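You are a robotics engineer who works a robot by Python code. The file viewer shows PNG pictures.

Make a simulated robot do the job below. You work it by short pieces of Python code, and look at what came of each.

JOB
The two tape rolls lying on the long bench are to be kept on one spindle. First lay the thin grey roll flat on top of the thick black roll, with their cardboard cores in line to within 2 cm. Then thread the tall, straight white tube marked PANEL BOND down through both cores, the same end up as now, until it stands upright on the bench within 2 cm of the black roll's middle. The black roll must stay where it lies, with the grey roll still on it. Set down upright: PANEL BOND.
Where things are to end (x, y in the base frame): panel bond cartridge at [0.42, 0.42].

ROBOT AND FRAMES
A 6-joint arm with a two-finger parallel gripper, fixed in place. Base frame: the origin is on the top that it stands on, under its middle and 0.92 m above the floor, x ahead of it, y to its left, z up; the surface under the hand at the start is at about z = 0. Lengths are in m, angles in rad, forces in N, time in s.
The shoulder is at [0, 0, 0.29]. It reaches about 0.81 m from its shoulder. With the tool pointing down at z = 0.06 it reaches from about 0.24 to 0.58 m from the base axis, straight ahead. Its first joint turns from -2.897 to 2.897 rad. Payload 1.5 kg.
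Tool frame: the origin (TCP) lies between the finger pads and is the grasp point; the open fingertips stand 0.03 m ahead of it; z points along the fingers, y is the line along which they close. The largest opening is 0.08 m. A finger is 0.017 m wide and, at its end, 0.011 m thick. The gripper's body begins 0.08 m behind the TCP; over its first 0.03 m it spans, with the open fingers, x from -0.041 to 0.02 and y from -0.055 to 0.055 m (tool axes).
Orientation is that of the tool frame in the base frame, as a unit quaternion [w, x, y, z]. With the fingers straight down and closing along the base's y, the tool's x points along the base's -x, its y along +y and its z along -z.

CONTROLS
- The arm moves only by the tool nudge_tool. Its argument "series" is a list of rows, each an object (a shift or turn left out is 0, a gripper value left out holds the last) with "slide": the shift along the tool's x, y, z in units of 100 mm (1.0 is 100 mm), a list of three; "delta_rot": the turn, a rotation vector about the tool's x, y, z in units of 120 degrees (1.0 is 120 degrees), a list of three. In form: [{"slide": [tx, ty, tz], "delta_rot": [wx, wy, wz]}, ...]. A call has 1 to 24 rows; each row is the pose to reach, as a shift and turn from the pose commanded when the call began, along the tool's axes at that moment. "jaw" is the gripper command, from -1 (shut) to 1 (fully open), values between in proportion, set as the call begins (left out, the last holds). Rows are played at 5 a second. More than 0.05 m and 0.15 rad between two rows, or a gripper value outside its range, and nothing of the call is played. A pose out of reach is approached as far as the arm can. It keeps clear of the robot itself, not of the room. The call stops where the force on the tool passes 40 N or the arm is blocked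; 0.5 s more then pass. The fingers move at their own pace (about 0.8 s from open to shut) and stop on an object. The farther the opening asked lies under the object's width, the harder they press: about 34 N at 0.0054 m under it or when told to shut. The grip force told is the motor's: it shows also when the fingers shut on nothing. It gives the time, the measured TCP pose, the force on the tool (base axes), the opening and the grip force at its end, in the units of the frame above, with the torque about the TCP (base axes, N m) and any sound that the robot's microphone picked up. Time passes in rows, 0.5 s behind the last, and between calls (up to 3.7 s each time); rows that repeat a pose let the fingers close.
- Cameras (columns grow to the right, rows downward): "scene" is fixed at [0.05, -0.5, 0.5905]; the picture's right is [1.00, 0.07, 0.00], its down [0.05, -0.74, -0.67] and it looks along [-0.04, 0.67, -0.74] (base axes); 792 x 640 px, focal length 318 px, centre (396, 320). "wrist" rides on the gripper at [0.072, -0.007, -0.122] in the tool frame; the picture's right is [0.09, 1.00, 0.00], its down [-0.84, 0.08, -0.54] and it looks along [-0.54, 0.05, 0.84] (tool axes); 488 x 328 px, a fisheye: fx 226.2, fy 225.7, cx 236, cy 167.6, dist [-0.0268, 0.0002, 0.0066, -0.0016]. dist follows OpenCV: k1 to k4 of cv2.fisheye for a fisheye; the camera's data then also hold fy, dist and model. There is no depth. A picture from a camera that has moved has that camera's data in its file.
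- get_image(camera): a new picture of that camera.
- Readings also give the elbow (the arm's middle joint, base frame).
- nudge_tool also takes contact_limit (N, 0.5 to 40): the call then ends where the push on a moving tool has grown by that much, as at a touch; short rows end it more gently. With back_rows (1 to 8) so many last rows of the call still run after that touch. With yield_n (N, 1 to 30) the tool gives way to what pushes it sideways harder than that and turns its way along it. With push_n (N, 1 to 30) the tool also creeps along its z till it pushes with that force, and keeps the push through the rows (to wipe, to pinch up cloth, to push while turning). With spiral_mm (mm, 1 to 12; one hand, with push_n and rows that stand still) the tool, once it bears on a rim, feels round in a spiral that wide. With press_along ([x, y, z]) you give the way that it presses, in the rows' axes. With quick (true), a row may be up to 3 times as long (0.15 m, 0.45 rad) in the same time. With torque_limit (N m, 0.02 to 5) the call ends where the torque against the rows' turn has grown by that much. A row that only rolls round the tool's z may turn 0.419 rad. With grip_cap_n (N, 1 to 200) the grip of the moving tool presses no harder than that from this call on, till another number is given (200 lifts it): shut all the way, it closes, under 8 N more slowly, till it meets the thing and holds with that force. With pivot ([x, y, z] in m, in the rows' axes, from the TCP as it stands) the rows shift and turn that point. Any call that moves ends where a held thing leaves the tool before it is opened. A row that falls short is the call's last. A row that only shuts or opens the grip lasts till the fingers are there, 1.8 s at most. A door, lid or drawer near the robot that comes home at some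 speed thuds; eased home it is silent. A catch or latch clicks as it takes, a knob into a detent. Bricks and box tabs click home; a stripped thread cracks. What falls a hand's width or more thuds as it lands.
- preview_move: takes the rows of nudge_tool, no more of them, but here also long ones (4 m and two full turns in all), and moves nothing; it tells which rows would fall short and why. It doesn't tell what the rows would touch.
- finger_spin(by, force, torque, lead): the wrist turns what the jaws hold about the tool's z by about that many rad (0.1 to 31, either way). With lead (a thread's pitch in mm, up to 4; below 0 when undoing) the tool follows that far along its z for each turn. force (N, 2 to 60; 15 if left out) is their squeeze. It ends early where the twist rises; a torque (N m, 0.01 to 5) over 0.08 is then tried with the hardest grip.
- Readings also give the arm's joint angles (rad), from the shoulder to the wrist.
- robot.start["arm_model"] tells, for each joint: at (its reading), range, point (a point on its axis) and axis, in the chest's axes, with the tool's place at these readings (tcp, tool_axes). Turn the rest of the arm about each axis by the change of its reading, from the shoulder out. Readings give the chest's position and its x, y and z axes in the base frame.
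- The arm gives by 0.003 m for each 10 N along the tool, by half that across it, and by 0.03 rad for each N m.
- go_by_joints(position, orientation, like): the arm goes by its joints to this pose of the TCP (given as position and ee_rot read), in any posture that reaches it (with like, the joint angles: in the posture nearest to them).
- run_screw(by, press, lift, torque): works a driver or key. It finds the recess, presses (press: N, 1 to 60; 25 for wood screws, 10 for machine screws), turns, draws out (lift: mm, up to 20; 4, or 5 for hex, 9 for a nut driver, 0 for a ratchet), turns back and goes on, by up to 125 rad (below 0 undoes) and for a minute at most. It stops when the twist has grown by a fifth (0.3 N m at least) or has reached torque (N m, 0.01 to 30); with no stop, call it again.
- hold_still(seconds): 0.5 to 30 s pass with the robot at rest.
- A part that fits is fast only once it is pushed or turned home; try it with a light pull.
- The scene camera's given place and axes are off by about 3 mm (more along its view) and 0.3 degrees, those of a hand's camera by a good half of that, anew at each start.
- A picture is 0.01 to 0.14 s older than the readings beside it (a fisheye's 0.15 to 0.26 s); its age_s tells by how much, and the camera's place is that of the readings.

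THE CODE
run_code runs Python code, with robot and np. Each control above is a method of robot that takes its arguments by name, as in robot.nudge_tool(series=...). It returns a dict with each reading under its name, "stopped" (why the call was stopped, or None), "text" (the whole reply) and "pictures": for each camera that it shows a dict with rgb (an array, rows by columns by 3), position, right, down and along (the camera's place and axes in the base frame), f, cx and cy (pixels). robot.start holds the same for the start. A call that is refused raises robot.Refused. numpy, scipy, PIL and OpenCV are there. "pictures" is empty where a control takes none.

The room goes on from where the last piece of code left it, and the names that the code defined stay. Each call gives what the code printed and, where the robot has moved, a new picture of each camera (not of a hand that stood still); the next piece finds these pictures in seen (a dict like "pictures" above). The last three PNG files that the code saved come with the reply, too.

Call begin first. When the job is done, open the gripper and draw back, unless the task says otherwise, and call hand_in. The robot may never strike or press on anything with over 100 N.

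Request:
begin()

```text
The code runs in /workdir/runs/start0.
t: 0.0
position: [0.3038, 0.1833, 0.3217]
ee_rot: [0.0, 0.0, 1.0, 0.0]
force: [-0.9, 0.4, -0.2]
ft_torque: [-0.02, 0.0, 0.0]
width: 0.0798
gripper_force: 0.0
joint angles: [-0.541, 0.152, 0.0, 1.651, -0.475, 1.597, 0.066]
elbow: [0.0648, 0.0404, 0.5854]
chest position: [0.0004, 0.0003, 0.2903]
chest axes: [[1.0, -0.0002, 0.0], [0.0002, 1.0, 0.0], [0.0, 0.0, 1.0]]
at 0 s; pictures: scene, wrist
```

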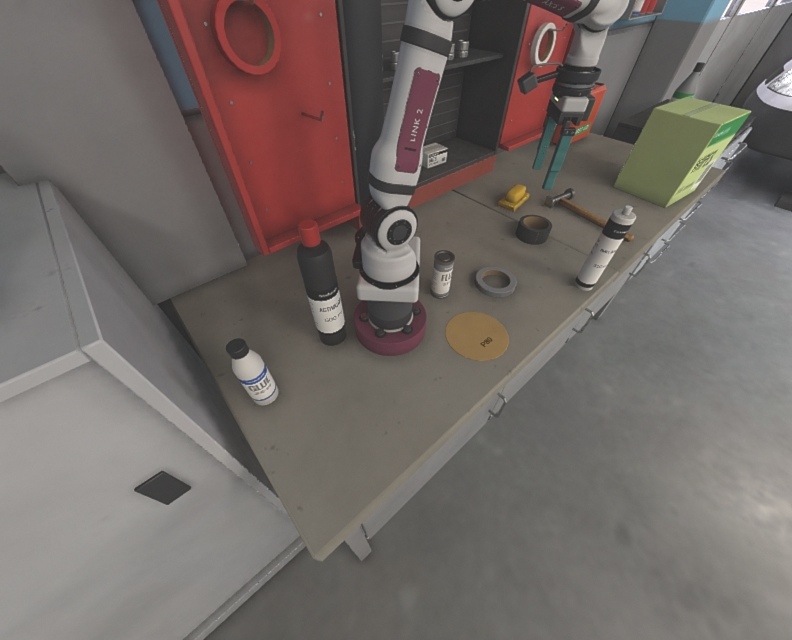

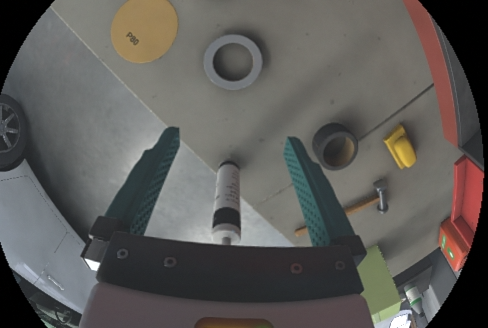

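```python
import cv2, json
from PIL import Image
s=robot.start
for k,v in s.items():
    if k!='pictures': print(k,v)
for c,p in s['pictures'].items():
    print(c,{k:v for k,v in p.items() if k!='rgb'})
im=s['pictures']['scene']['rgb']
Image.fromarray(im[130:380,400:700]).resize((1200,1000),Image.LANCZOS).save('a.png')
im=s['pictures']['wrist']['rgb']
Image.fromarray(im).resize((1464,984),Image.LANCZOS).save('b.png')
```

```text
stopped None
text t: 0.0
position: [0.3038, 0.1833, 0.3217]
ee_rot: [0.0, 0.0, 1.0, 0.0]
force: [-0.9, 0.4, -0.2]
ft_torque: [-0.02, 0.0, 0.0]
width: 0.0798
gripper_force: 0.0
joint angles: [-0.541, 0.152, 0.0, 1.651, -0.475, 1.597, 0.066]
elbow: [0.0648, 0.0404, 0.5854]
chest position: [0.0004, 0.0003, 0.2903]
chest axes: [[1.0, -0.0002, 0.0], [0.0002, 1.0, 0.0], [0.0, 0.0, 1.0]]
t 0.0
position [0.3038, 0.1833, 0.3217]
ee_rot [0.0, 0.0, 1.0, 0.0]
force [-0.9, 0.4, -0.2]
ft_torque [-0.02, 0.0, 0.0]
width 0.0798
gripper_force 0.0
joint angles [-0.541, 0.152, 0.0, 1.651, -0.475, 1.597, 0.066]
elbow [0.0648, 0.0404, 0.5854]
chest position [0.0004, 0.0003, 0.2903]
chest axes [[1.0, -0.0002, 0.0], [0.0002, 1.0, 0.0], [0.0, 0.0, 1.0]]
arm_model {'at': [-0.54053, 0.15219, 0.0, 1.65073, -0.47386, 1.5968, 0.06632], 'range': [[-2.86234, 2.86234], [-1.46608, 2.05949], [0.0, 0.0], [0.03491, 2.56563], [-2.86234, 2.86234], [-2.86234, 2.86234], [-3.00197, 3.00197]], 'point': [[0.0, 0.0, -0.1], [0.0, 0.0, 0.0], [0.0117, 0.007, 0.089], [0.0644, 0.0387, 0.292], [0.1451, 0.0871, 0.3006], [0.304, 0.1824, 0.2568], [0.304, 0.1825, 0.1868]], 'axis': [[0.0, 0.0, -1.0], [-0.5145, 0.8575, 0.0], [0.0, 0.0, 0.0], [-0.5145, 0.8575, 0.0], [0.8345, 0.5007, -0.23], [-0.057, 0.8644, -0.4996], [0.0005, 0.0007, -1.0]], 'slides': [False, False, False, False, False, False, False],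 'tcp': [0.3041, 0.1826, 0.0318], 'tool_axes': [[-1.0, 0.0001, -0.0005], [0.0001, 1.0, 0.0007], [0.0005, 0.0007, -1.0]]}
scene {'position': array([ 0.05  , -0.5   ,  0.5905]), 'right': array([0.9978, 0.0664, 0.    ]), 'down': array([ 0.0494, -0.7425, -0.668 ]), 'along': array([-0.0443,  0.6665, -0.7442]), 'f': 318.0, 'cx': 396.0, 'cy': 320.0, 'age_s': 0.083}
wrist {'position': array([0.231 , 0.1759, 0.4447]), 'right': array([-9.200e-02,  9.958e-01, -4.000e-04]), 'down': array([0.8374, 0.0776, 0.5412]), 'along': array([ 0.5389,  0.0495, -0.8409]), 'f': 226.2, 'cx': 236.0, 'cy': 167.6, 'fy': 225.7, 'dist': array([-0.0268,  0.0002,  0.0066, -0.0016]), 'model': 'fisheye', 'age_s': 0.188}
at 0 s; pictures: a.png, b.png
```

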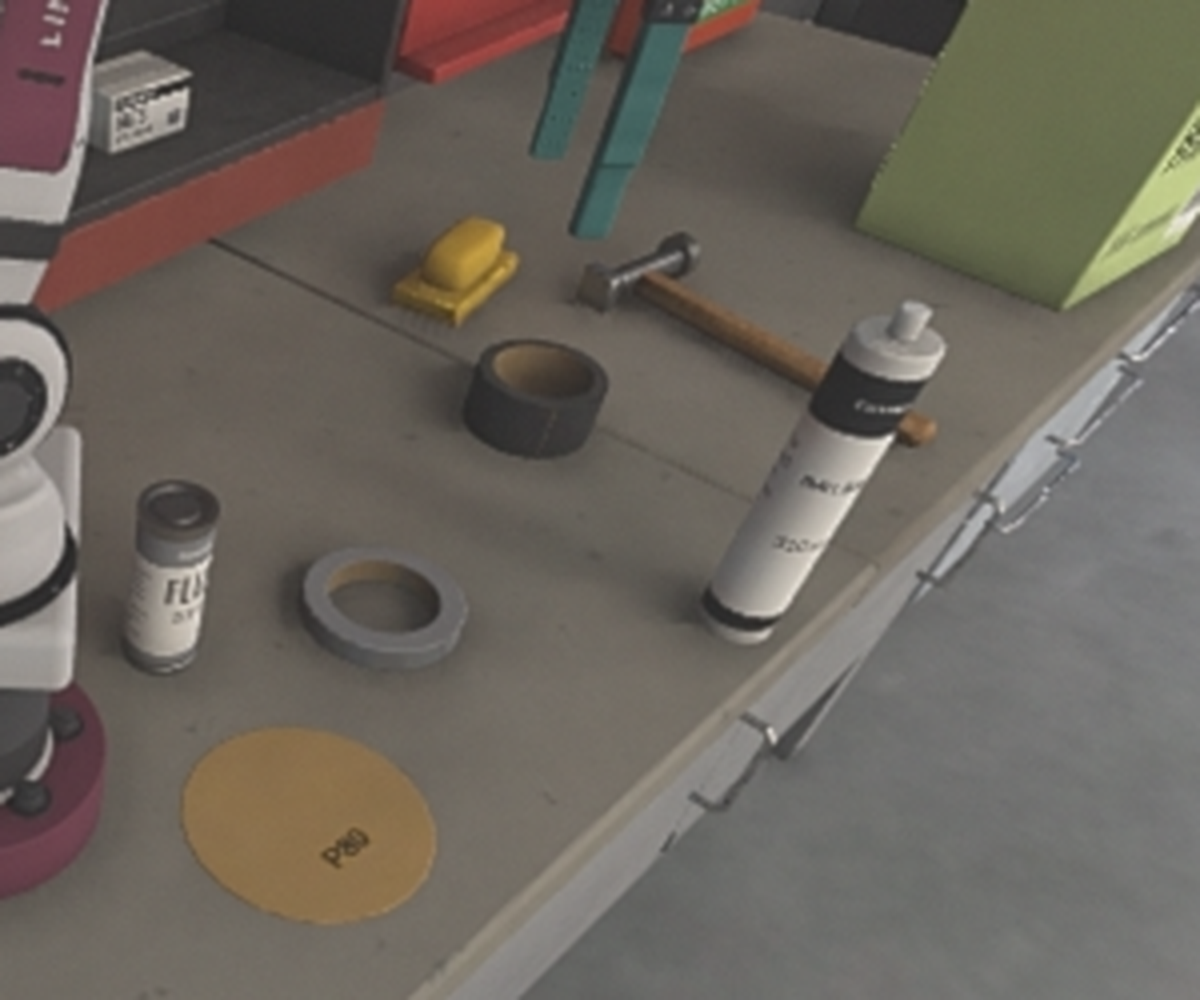

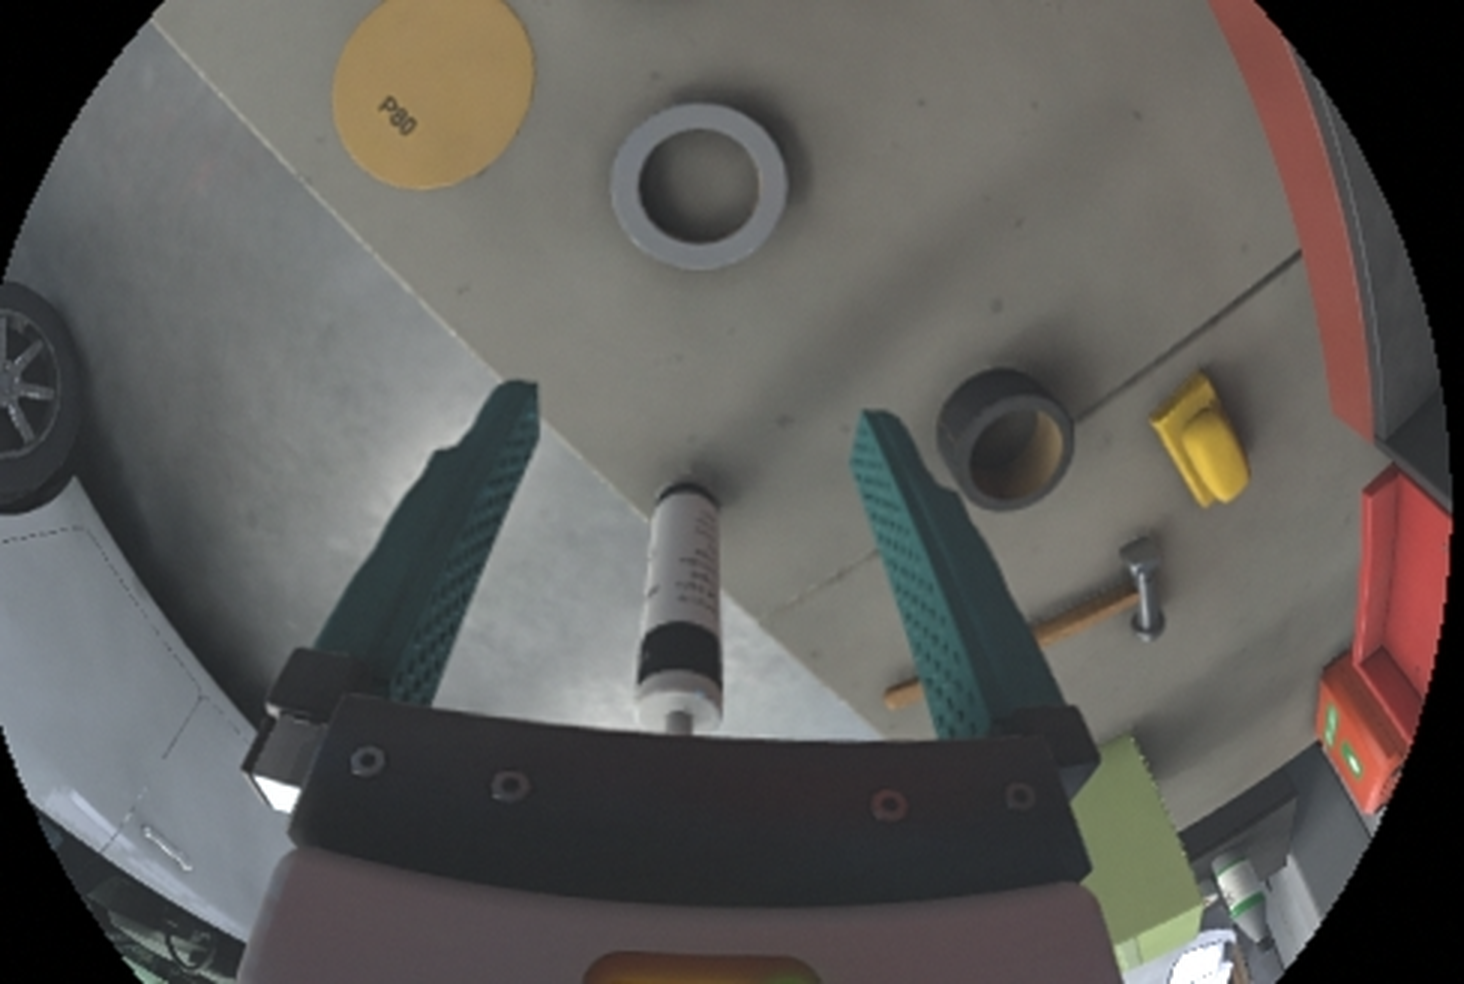

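```python
from scipy.spatial.transform import Rotation as Rot
from scipy.optimize import least_squares
np.set_printoptions(precision=4,suppress=True)
def axes(p): return np.array([p['right'],p['down'],p['along']],float)
def ray(p,u,v):
    if p.get('model')=='fisheye':
        x=(u-p['cx'])/p['f']; y=(v-p['cy'])/p['fy']; td=np.hypot(x,y); k=p['dist']; t=td
        for _ in range(20): t=td/(1+k[0]*t**2+k[1]*t**4+k[2]*t**6+k[3]*t**8)
        d=np.array([x/max(td,1e-9)*np.sin(t),y/max(td,1e-9)*np.sin(t),np.cos(t)])
    else:
        d=np.array([(u-p['cx'])/p['f'],(v-p['cy'])/p['f'],1.])
    d=axes(p).T@d
    return d/np.linalg.norm(d)
def onz(p,u,v,z=0):
    d=ray(p,u,v); o=np.array(p['position']); return o+d*(z-o[2])/d[2]
def proj(p,P):
    P=np.atleast_2d(P); q=(P-np.array(p['position']))@axes(p).T
    if p.get('model')=='fisheye':
        r=np.hypot(q[:,0],q[:,1]); t=np.arctan2(r,q[:,2]); k=p['dist']
        td=t*(1+k[0]*t**2+k[1]*t**4+k[2]*t**6+k[3]*t**8)
        return np.stack([p['cx']+p['f']*td*q[:,0]/r,p['cy']+p['fy']*td*q[:,1]/r],1)
    return np.stack([p['cx']+p['f']*q[:,0]/q[:,2],p['cy']+p['f']*q[:,1]/q[:,2]],1)
def tri(obs):
    A=np.zeros((3,3));b=np.zeros(3)
    for p,u,v in obs:
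        d=ray(p,u,v);M=np.eye(3)-np.outer(d,d);A+=M;b+=M@np.array(p['position'])
    X=np.linalg.solve(A,b)
    return X,[ (proj(p,X)[0]-[u,v]).round(1) for p,u,v in obs]
S0=s['pictures']['scene'];W0=s['pictures']['wrist']
sc=lambda x,y:(400+(x+.5)/4-.5,130+(y+.5)/4-.5)
wr=lambda x,y:((x+.5)/3-.5,(y+.5)/3-.5)
print('grey top',tri([(S0,*sc(385,597)),(W0,*wr(699,185))]))
print('black top',tri([(S0,*sc(543,371)),(W0,*wr(1013,451))]))
print('tube shoulder',tri([(S0,*sc(899,341)),(W0,*wr(679,712))]))
print('tube base',onz(S0,*sc(738,620),0),onz(W0,*wr(687,505),0))
print('tube tip',tri([(S0,*sc(915,310)),(W0,*wr(679,735))]))
for pts,z in [([(611,185),(787,185),(699,103),(699,268),(639,185),(760,185)],0.02)]:
    for q in pts: print(onz(W0,*wr(*q),z))
print('flux',onz(S0,*sc(160,650),0))
print('hammer',onz(S0,*sc(925,435),0.01),onz(S0,*sc(595,290),0.01),onz(S0,*sc(680,255),0.01))
print('sander',onz(S0,*sc(455,290),0.01))
print('box',onz(S0,*sc(858,228),0.0),onz(S0,*sc(1063,308),0.0))
print('cab',onz(S0,*sc(375,165),0.0),onz(S0,*sc(45,310),0.0))
```

```text
grey top (array([0.2742, 0.1732, 0.0254]), [array([-0.6, -0.1]), array([-0.3,  0.7])])
black top (array([0.4162, 0.402 , 0.0633]), [array([-1. ,  0.2]), array([-0.4,  1.3])])
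tube shoulder (array([0.5165, 0.1858, 0.2137]), [array([-1.7,  1.1]), array([-0.2,  2.2])])
tube base [0.5264 0.1949 0.    ] [0.5187 0.1851 0.    ]
tube tip (array([0.5153, 0.1863, 0.2314]), [array([-2.1,  1.4]), array([-0.2,  2.7])])
[0.2767 0.1196 0.02  ]
[0.2673 0.227  0.02  ]
[0.2207 0.1688 0.02  ]
[0.3272 0.1783 0.02  ]
[0.2758 0.1369 0.02  ]
[0.2694 0.2105 0.02  ]
flux [0.126  0.1379 0.    ]
hammer [0.7392 0.4184 0.01  ] [0.5357 0.638  0.01  ] [0.6337 0.712  0.01  ]
sander [0.4073 0.6295 0.01  ]
box [0.8382 0.8024 0.    ] [0.9641 0.6523 0.    ]
cab [0.3762 0.9182 0.    ] [0.0323 0.5866 0.    ]
at 0 s; pictures: none, as the robot has not moved
```

```python
RD=np.diag([-1.,1,-1])
def Rof(yaw,tilt=0,roll=0):
    return Rot.from_euler('z',yaw,degrees=True).as_matrix()@Rot.from_euler('y',-tilt,degrees=True).as_matrix()@RD@Rot.from_euler('z',roll,degrees=True).as_matrix()
def q2R(q): return Rot.from_quat([q[1],q[2],q[3],q[0]]).as_matrix()
class St: pass
st=St(); st.p=np.array(s['position'],float); st.R=q2R(s['ee_rot']); st.last=s
def rows_to(p,R,step=0.03,astep=0.1,ease=True,p0=None,R0=None):
    p0=st.p if p0 is None else p0; R0=st.R if R0 is None else R0
    d=R0.T@(np.array(p)-p0); w=Rot.from_matrix(R0.T@R).as_rotvec()
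    k=1.5 if ease else 1
    n=max(1,int(np.ceil(max(k*np.linalg.norm(d)/step,k*np.linalg.norm(w)/astep))))
    n=min(n,24)
    t=np.arange(1,n+1)/n
    if ease: t=3*t**2-2*t**3
    return [{'slide':(d*a/0.1).tolist(),'delta_rot':(w*a/np.radians(120)).tolist()} for a in t]
def show(r):
    e=Rot.from_matrix(st.R.T@q2R(r['ee_rot'])).as_rotvec()
    print('t',r['t'],'pos',r['position'],'rot err',e.round(3),'F',r['force'],'T',r['ft_torque'],'w',r['width'],'gf',r['gripper_force'],'stopped',r['stopped'])
    print('   q',r['joint angles'],{k:v for k,v in r.items() if k not in ('t','position','ee_rot','force','ft_torque','width','gripper_force','stopped','joint angles','pictures','text','elbow','chest position','chest axes')})
def move(p=None,R=None,step=0.03,astep=0.1,ease=True,**kw):
    p=st.p if p is None else np.array(p,float); R=st.R if R is None else R
    r=robot.nudge_tool(series=rows_to(p,R,step,astep,ease),**kw)
    if r['stopped'] or np.linalg.norm(np.array(r['position'])-p)>0.006:
        print('!! short/stop:',r['text'])
        st.p=np.array(r['position'],float); st.R=q2R(r['ee_rot'])
    else: st.p=p.copy(); st.R=R
    st.last=r; show(r); return r
def jaw(w,n=5,**kw):
    r=robot.nudge_tool(series=[{}]*n,jaw=float(np.clip(w/0.04-1,-1,1)),**kw); st.last=r; show(r); return r
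def prev(lst):
    rows=[]
    for p,R in lst:
        d=st.R.T@(np.array(p)-st.p); w=Rot.from_matrix(st.R.T@R).as_rotvec()
        rows.append({'slide':(d/0.1).tolist(),'delta_rot':(w/np.radians(120)).tolist()})
    print(robot.preview_move(series=rows)['text'])
def pic(c='wrist'): return robot.get_image(camera=c)['pictures'][c]
def big(p,name,k=3,box=None):
    im=p['rgb']
    if box: im=im[box[1]:box[3],box[0]:box[2]]
    Image.fromarray(im).resize((im.shape[1]*k,im.shape[0]*k),Image.BICUBIC).save(name)
prev([([0.345,0.345,0.20],Rof(45))])
r=move([0.345,0.345,0.20],Rof(45))
W1=pic(); S1=pic('scene'); big(W1,'a.png')
```

```text
every row is in reach
t 2.8 pos [0.3459, 0.345, 0.2008] rot err [0.002 0.001 0.004] F [0.1, 0.2, -0.2] T [0.03, -0.02, -0.04] w 0.0798 gf 0.1 stopped None
   q [-0.787, 0.702, 0.0, 1.241, -0.41, 1.417, -0.4] {"joints allow a turn about the tool's z of": [3.316, -2.618]}
at 3 s; pictures: scene, wrist, a.png
```

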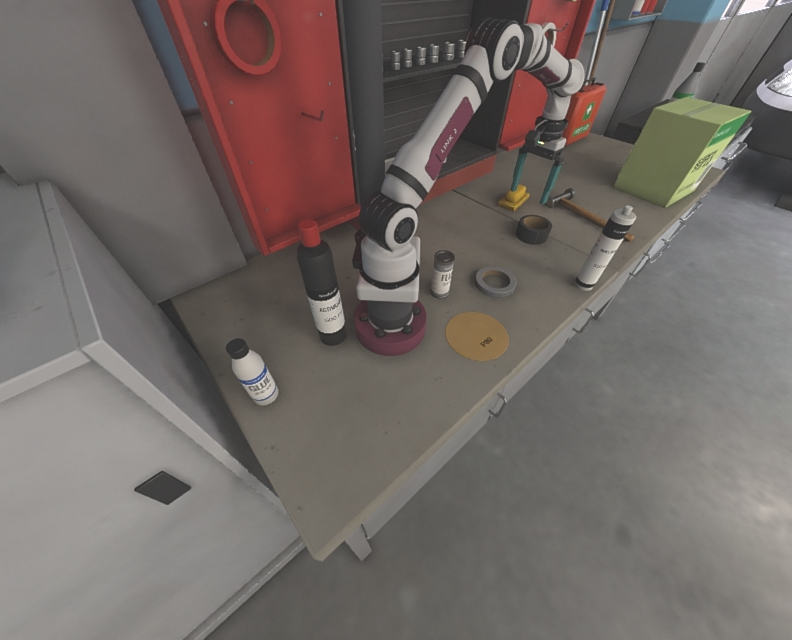

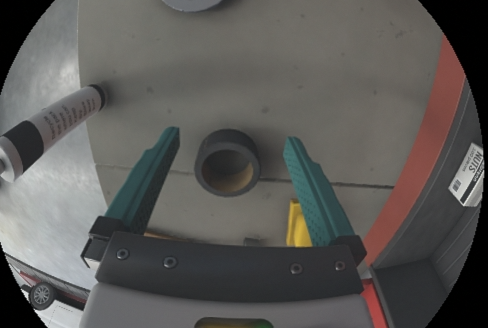

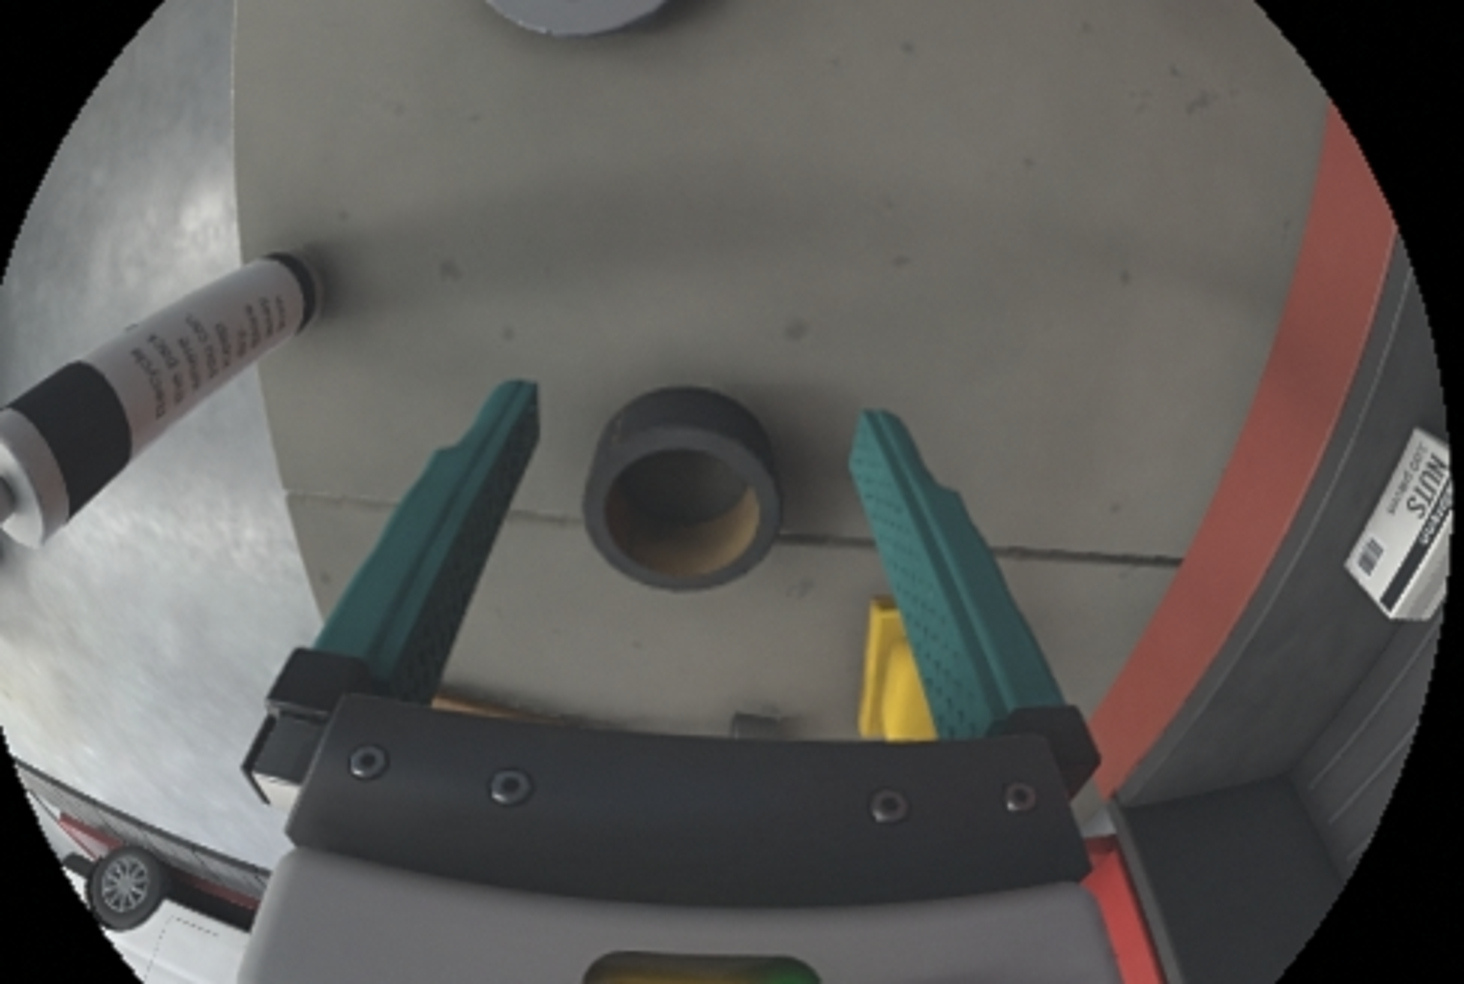

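```python
prev([([0.38,0.38,0.15],Rof(-45)),([0.385,0.385,0.085],Rof(-45)),([0.242,0.141,0.15],Rof(-45)),([0.242,0.141,0.033],Rof(-45))])
r=move([0.38,0.38,0.15],Rof(-45))
W2=pic(); big(W2,'a.png')
r=move([0.26,0.19,0.15],Rof(-45))
W3=pic(); big(W3,'b.png')
```

```text
every row is in reach
t 7.9 pos [0.3811, 0.3794, 0.1496] rot err [ 0.001  0.002 -0.006] F [-0.5, -0.6, 1.0] T [0.0, 0.02, 0.04] w 0.0798 gf 0.0 stopped None
   q [-0.784, 0.962, 0.0, 0.939, -0.426, 1.477, 1.138] {"joints allow a turn about the tool's z of": [1.745, -4.014]}
t 10.7 pos [0.2619, 0.1904, 0.1502] rot err [0.    0.    0.005] F [-0.6, 0.0, 0.2] T [0.02, 0.03, -0.02] w 0.0798 gf 0.1 stopped None
   q [-0.627, 0.298, 0.0, 2.135, -0.215, 0.826, 1.199] {"joints allow a turn about the tool's z of": [1.745, -4.189]}
at 11 s; pictures: scene, wrist, a.png, b.png
```

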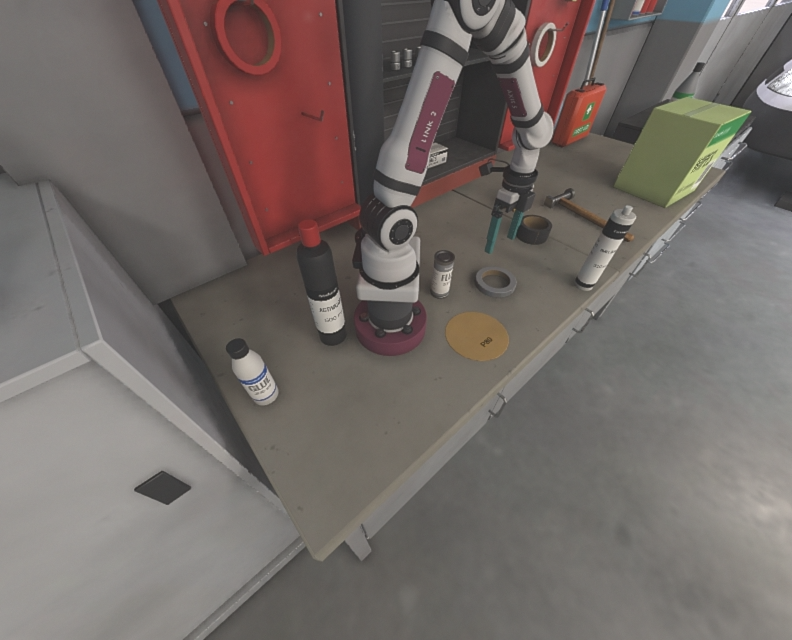

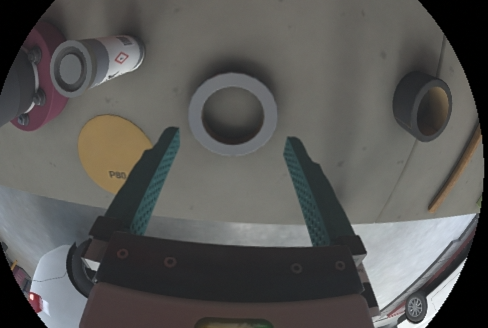

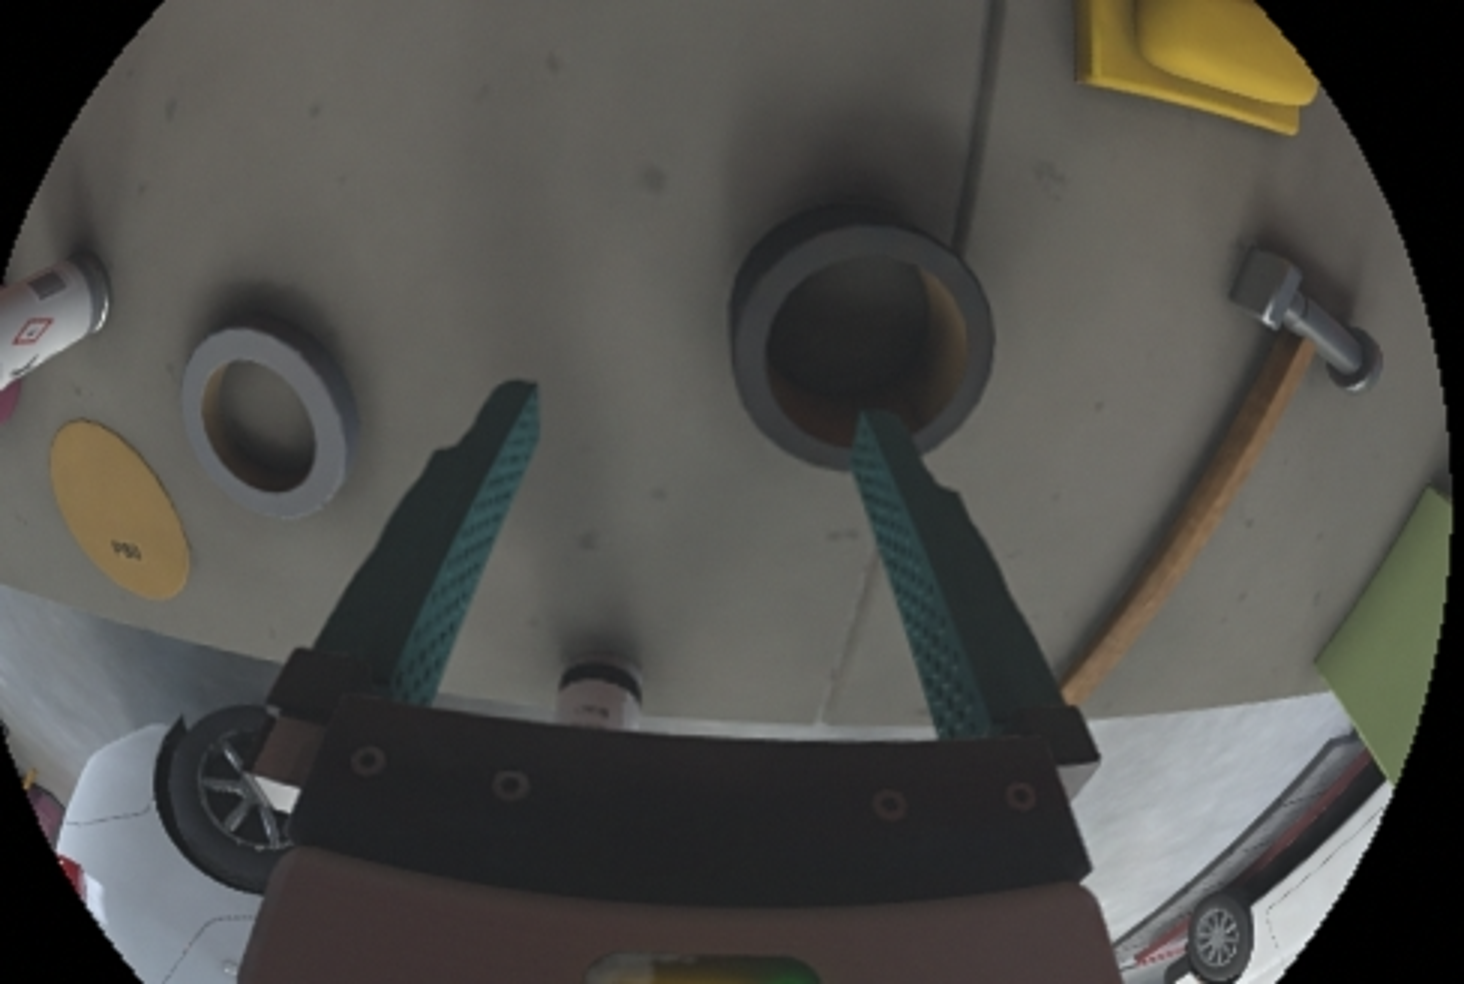

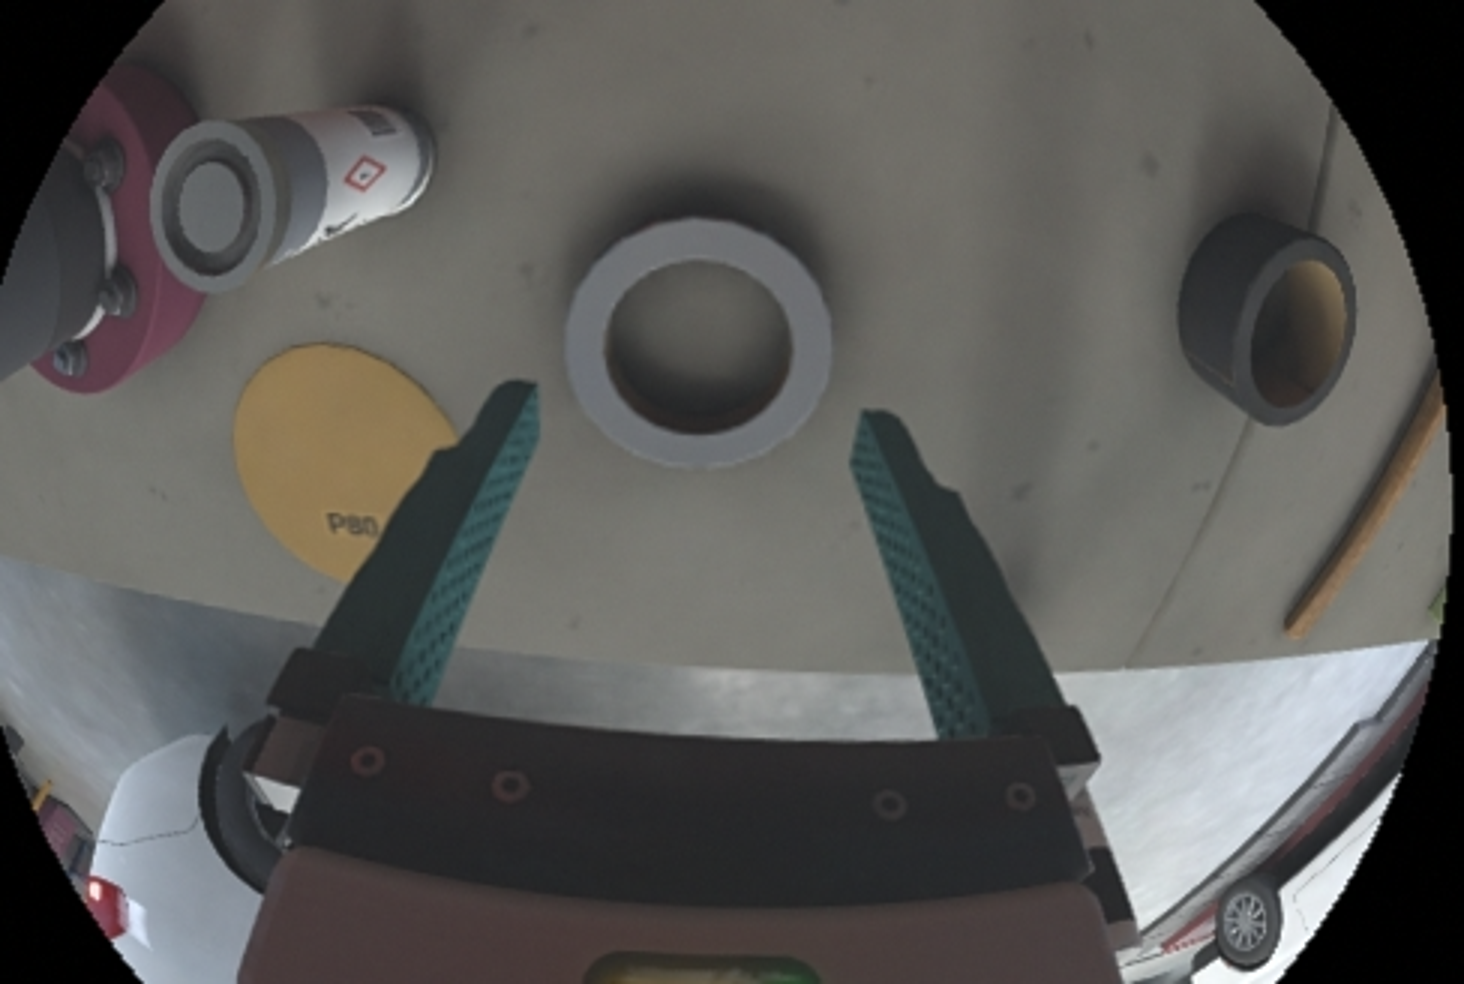

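```python
def circ(c,r,n=180,ax=None):
    a=np.linspace(0,2*np.pi,n,endpoint=False); P=r*np.stack([np.cos(a),np.sin(a),0*a],1)
    if ax is not None: P=Rot.align_vectors([ax],[[0,0,1]])[0].apply(P)
    return np.array(c)+P
def fitring(obs,x0):
    def f(x):
        out=[]
        for p,which,pts in obs:
            uv=proj(p,circ(x[:3],x[3+which],1440))
            for q in pts:
                out.append(np.min(np.linalg.norm(uv-np.array(wr(*q)),axis=1)))
        return np.array(out)
    r=least_squares(f,x0,x_scale=0.001,diff_step=1e-3); return r.x,np.abs(r.fun).mean()
g=fitring([(W0,0,[(611,185),(787,185),(699,103),(699,268)]),(W0,1,[(639,185),(760,185),(699,128),(699,243)]),
 (W3,0,[(566,343),(832,345),(697,218),(699,467)]),(W3,1,[(605,345),(793,347),(699,259),(699,435)]),
 (W2,0,[(183,395),(238,327),(290,518)]),(W2,1,[(201,408),(243,360),(315,445),(278,492)])],[0.274,0.173,0.025,0.053,0.038])
b=fitring([(W1,0,[(584,505),(781,510),(683,589),(683,425)]),(W1,1,[(606,510),(760,513),(683,448),(683,576)]),
 (W2,0,[(994,342),(863,225),(735,350),(850,470)]),(W2,1,[(766,350),(967,345),(863,254)]),
 (W3,1,[(1251,355),(1346,310),(1310,260),(1283,408)]),(W0,1,[(968,457),(1062,445),(1020,408),(1008,498)])],[0.416,0.402,0.06,0.05,0.038])
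print(g,b)
def overlay(p,curves,name,k=3,box=None,gain=1.0):
    im=cv2.resize(np.clip(p['rgb']*gain,0,255).astype(np.uint8),None,fx=k,fy=k,interpolation=cv2.INTER_CUBIC)
    for C in curves:
        for u,v in proj(p,C):
            cv2.circle(im,(int(round((u+.5)*k-.5)),int(round((v+.5)*k-.5))),1,(0,255,0),-1)
    if box: im=im[box[1]*k:box[3]*k,box[0]*k:box[2]*k]
    if name: Image.fromarray(im).save(name)
    return im
G=g[0];B=b[0]
cs=[circ(G[:3],G[3],60),circ(G[:3],G[4],60),circ([*G[:2],0],G[3],60),circ(B[:3],B[3],60),circ(B[:3],B[4],60),circ([*B[:2],0],B[3],60)]
overlay(W3,cs,'a.png',gain=1.4);overlay(W2,cs,'b.png',gain=1.4);overlay(S0,cs,'c.png',k=6,box=(450,190,650,320),gain=1.4)
```

```text
(array([0.2732, 0.1726, 0.0163, 0.0537, 0.0375]), np.float64(0.4491203120885279)) (array([0.4247, 0.4175, 0.0478, 0.048 , 0.0378]), np.float64(1.1434049085136433))
at 11 s; pictures: a.png, b.png, c.png
```

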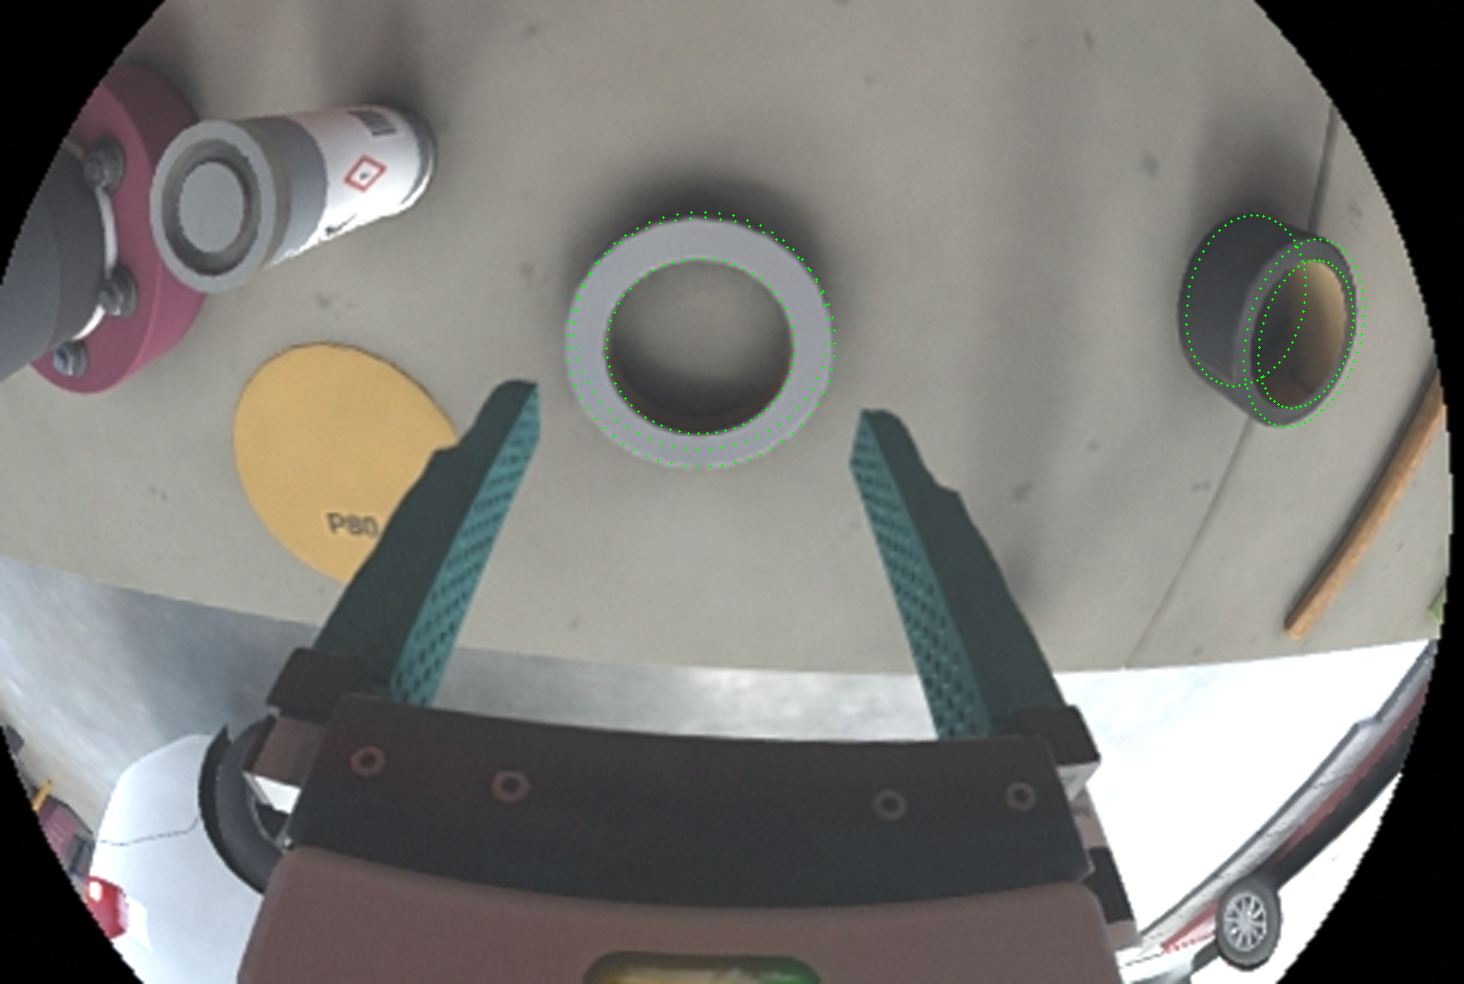

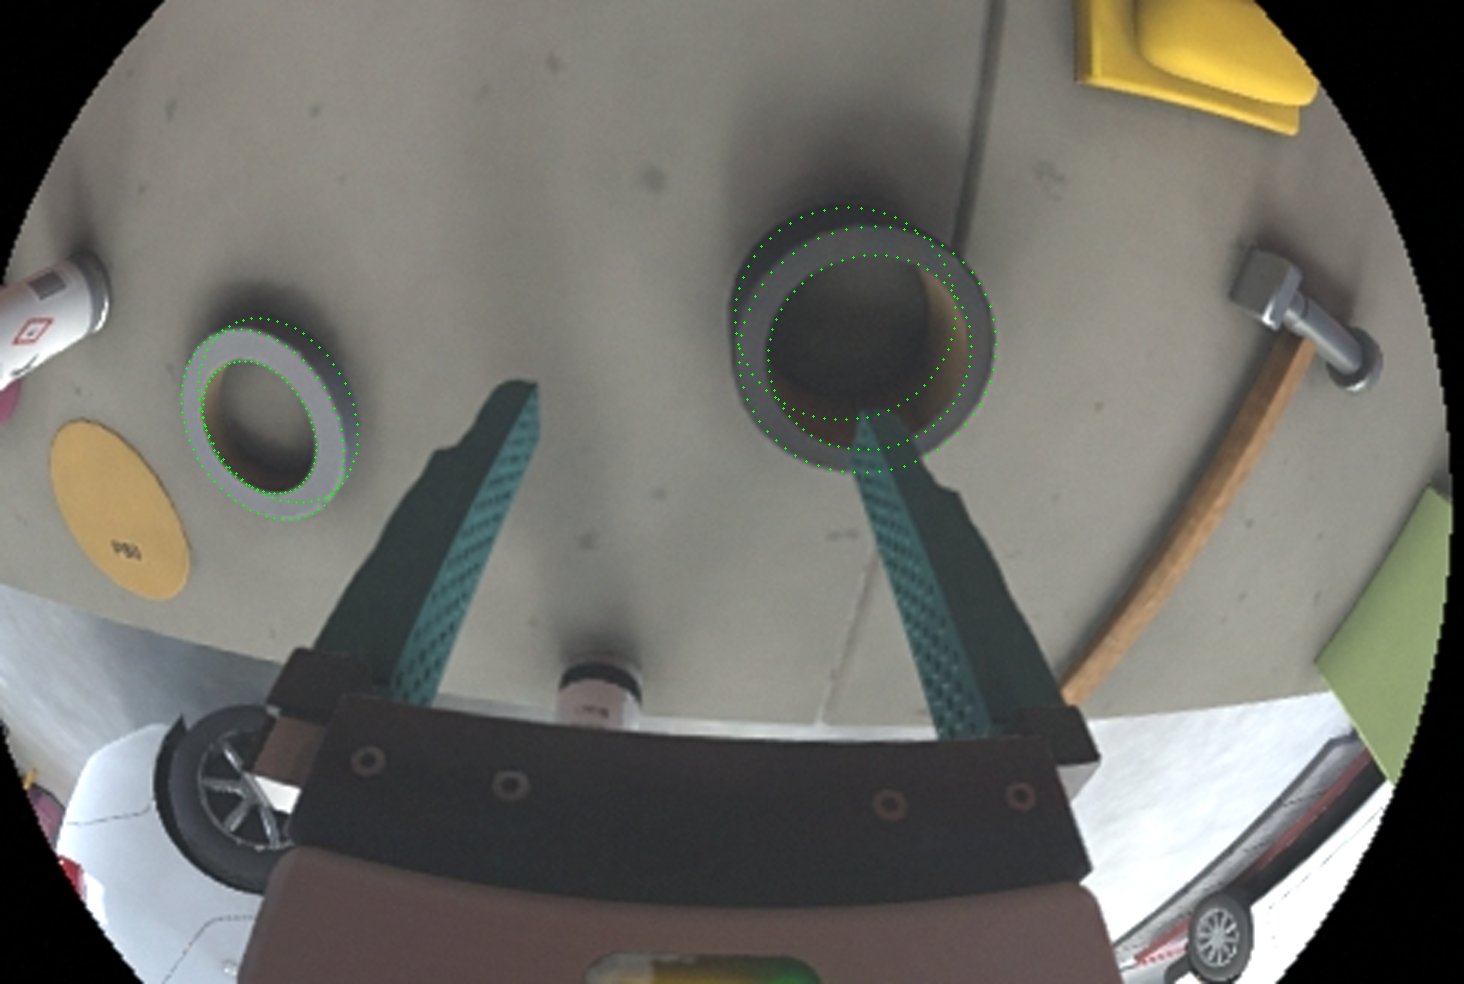

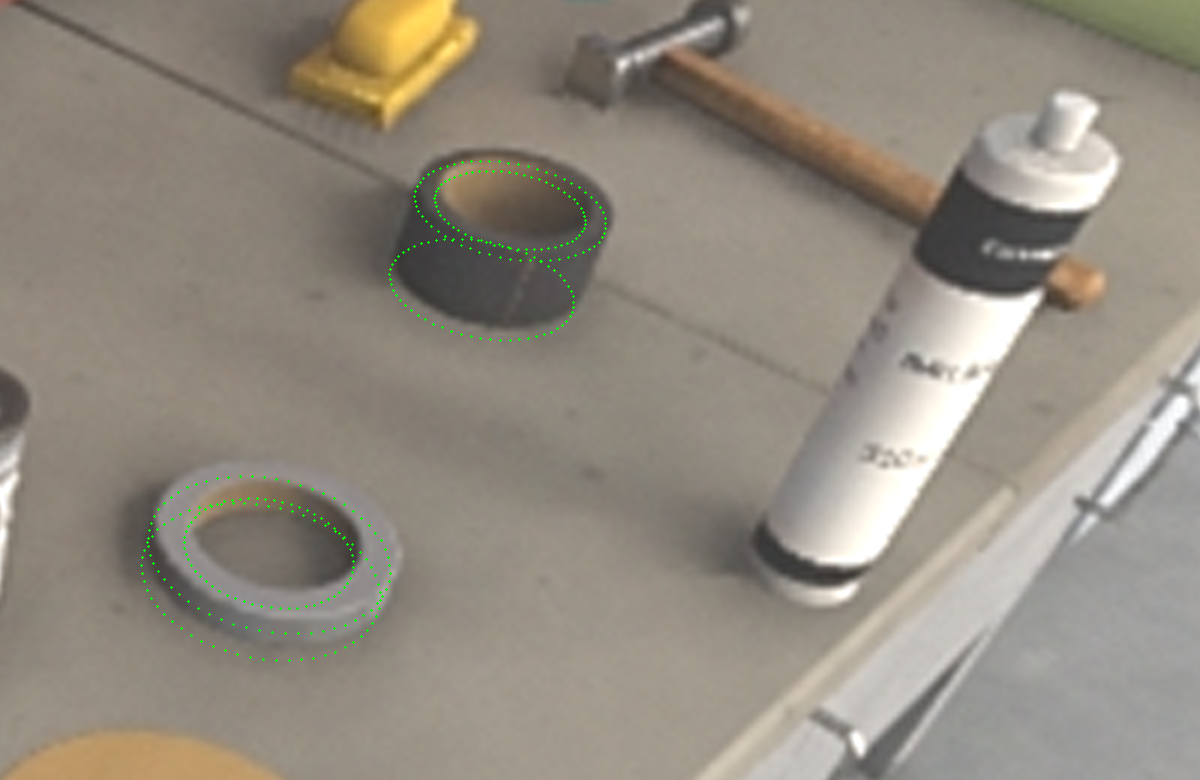

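```python
u45=np.array([1,1,0])/2**.5
pg=np.array([0.273,0.1725,0])-0.0455*u45
r=move(pg+[0,0,0.075],Rof(-45),jaw=0.1)
W4=pic(); overlay(W4,cs,'a.png',gain=1.3)
```

```text
t 12.2 pos [0.2414, 0.141, 0.0753] rot err [0.001 0.002 0.005] F [-0.3, 0.0, -0.4] T [-0.04, 0.01, 0.0] w 0.0438 gf 0.0 stopped None
   q [-0.524, 0.424, 0.0, 2.354, -0.103, 0.422, 1.203] {"joints allow a turn about the tool's z of": [1.745, -4.189]}
at 12 s; pictures: scene, wrist, a.png
```

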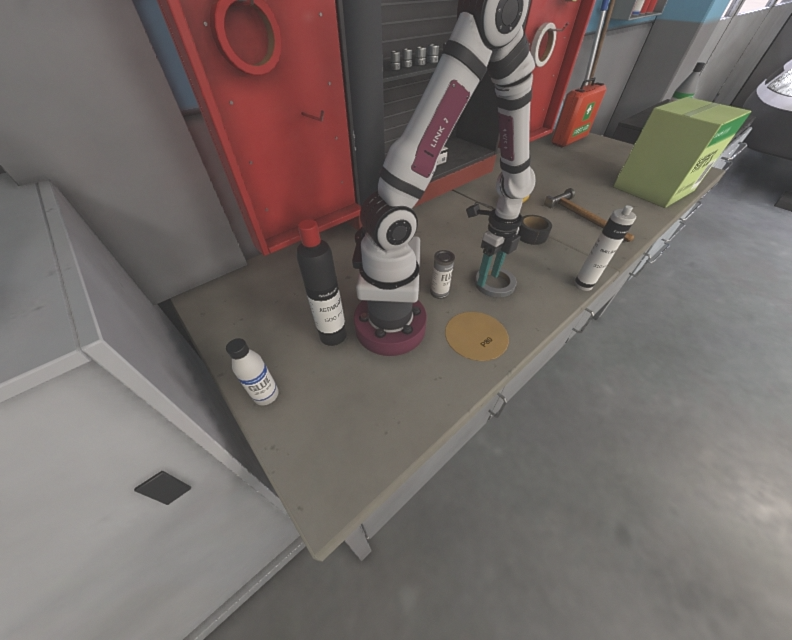

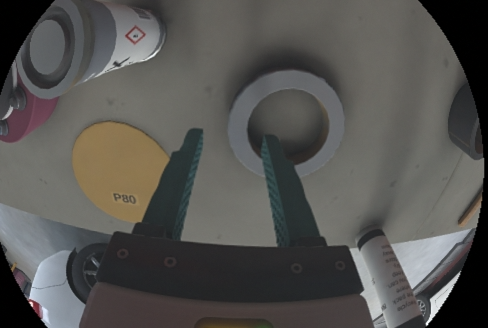

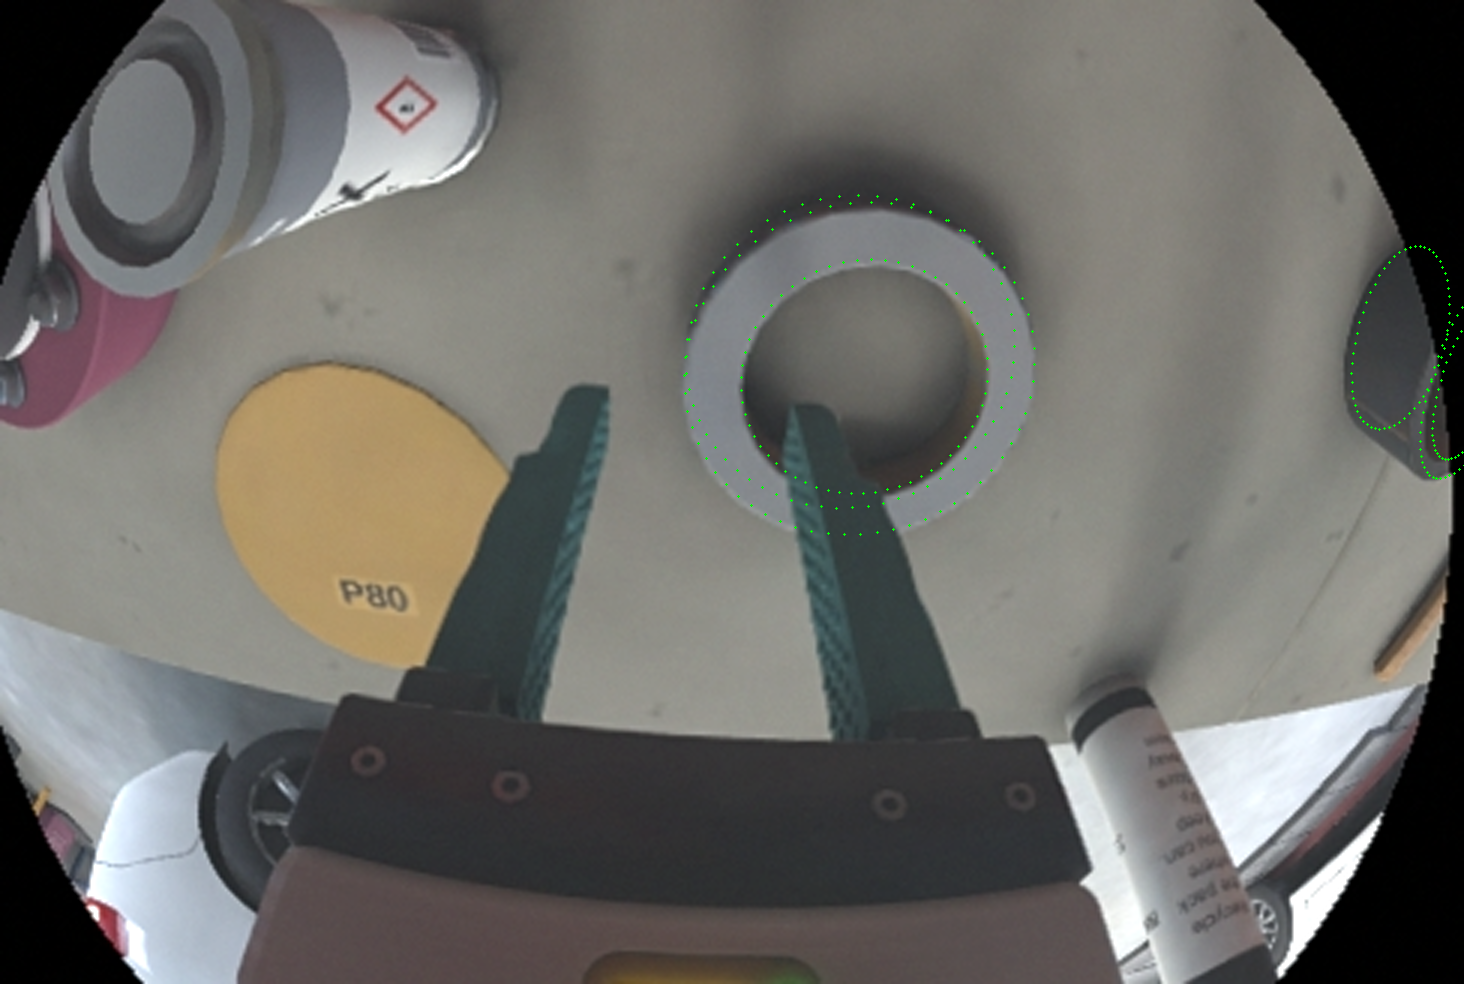

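```python
print(tri([(W3,*wr(212,207)),(W4,*wr(143,141))]), tri([(W3,*wr(212,207)),(W4,*wr(143,141)),(S0,*sc(178,507))]))
print(W4['position'])
prev([(pg+[0,0,0.032],Rof(-45))])
```

```text
(array([0.1163, 0.1211, 0.1058]), [array([ 0.1, -0.1]), array([-0.1,  0.1])]) (array([0.1256, 0.1321, 0.1215]), [array([0.8, 0.3]), array([-3.3, -3.4]), array([0.6, 0.5])])
[0.1866 0.1848 0.1965]
every row is in reach
at 12 s; pictures: scene, wrist
```

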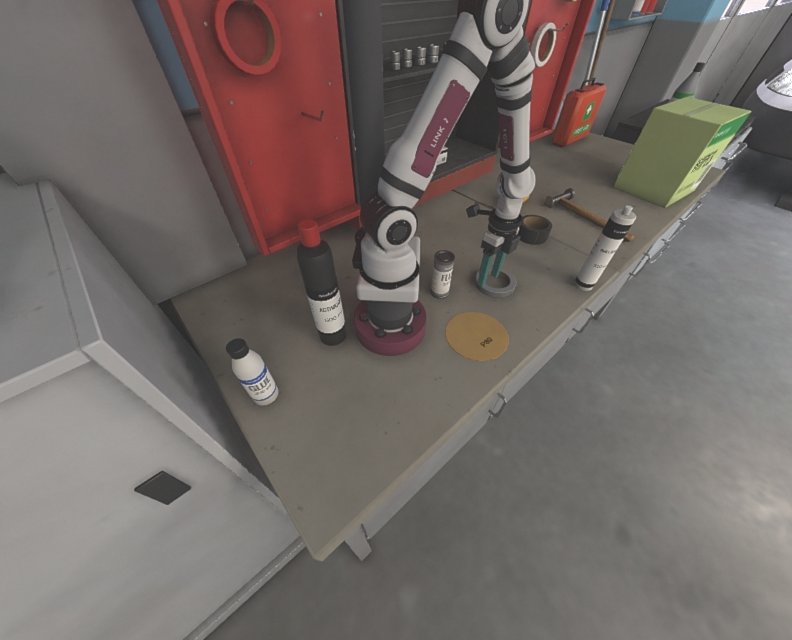

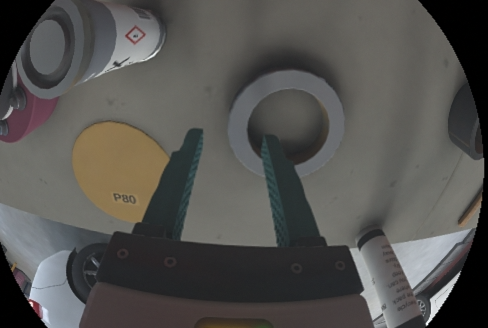

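```python
r=move(pg+[0.0003,-0.0003,0.0325],Rof(-45),step=0.01,contact_limit=5)
W5=pic(); overlay(W5,cs,'a.png',gain=1.3)
```

```text
t 14.5 pos [0.2412, 0.1402, 0.031] rot err [0.    0.    0.005] F [0.1, -0.1, 0.9] T [-0.02, -0.01, -0.01] w 0.0438 gf 0.0 stopped None
   q [-0.524, 0.581, 0.0, 2.346, -0.061, 0.248, 1.25] {"joints allow a turn about the tool's z of": [1.745, -4.189]}
at 15 s; pictures: scene, wrist, a.png
```

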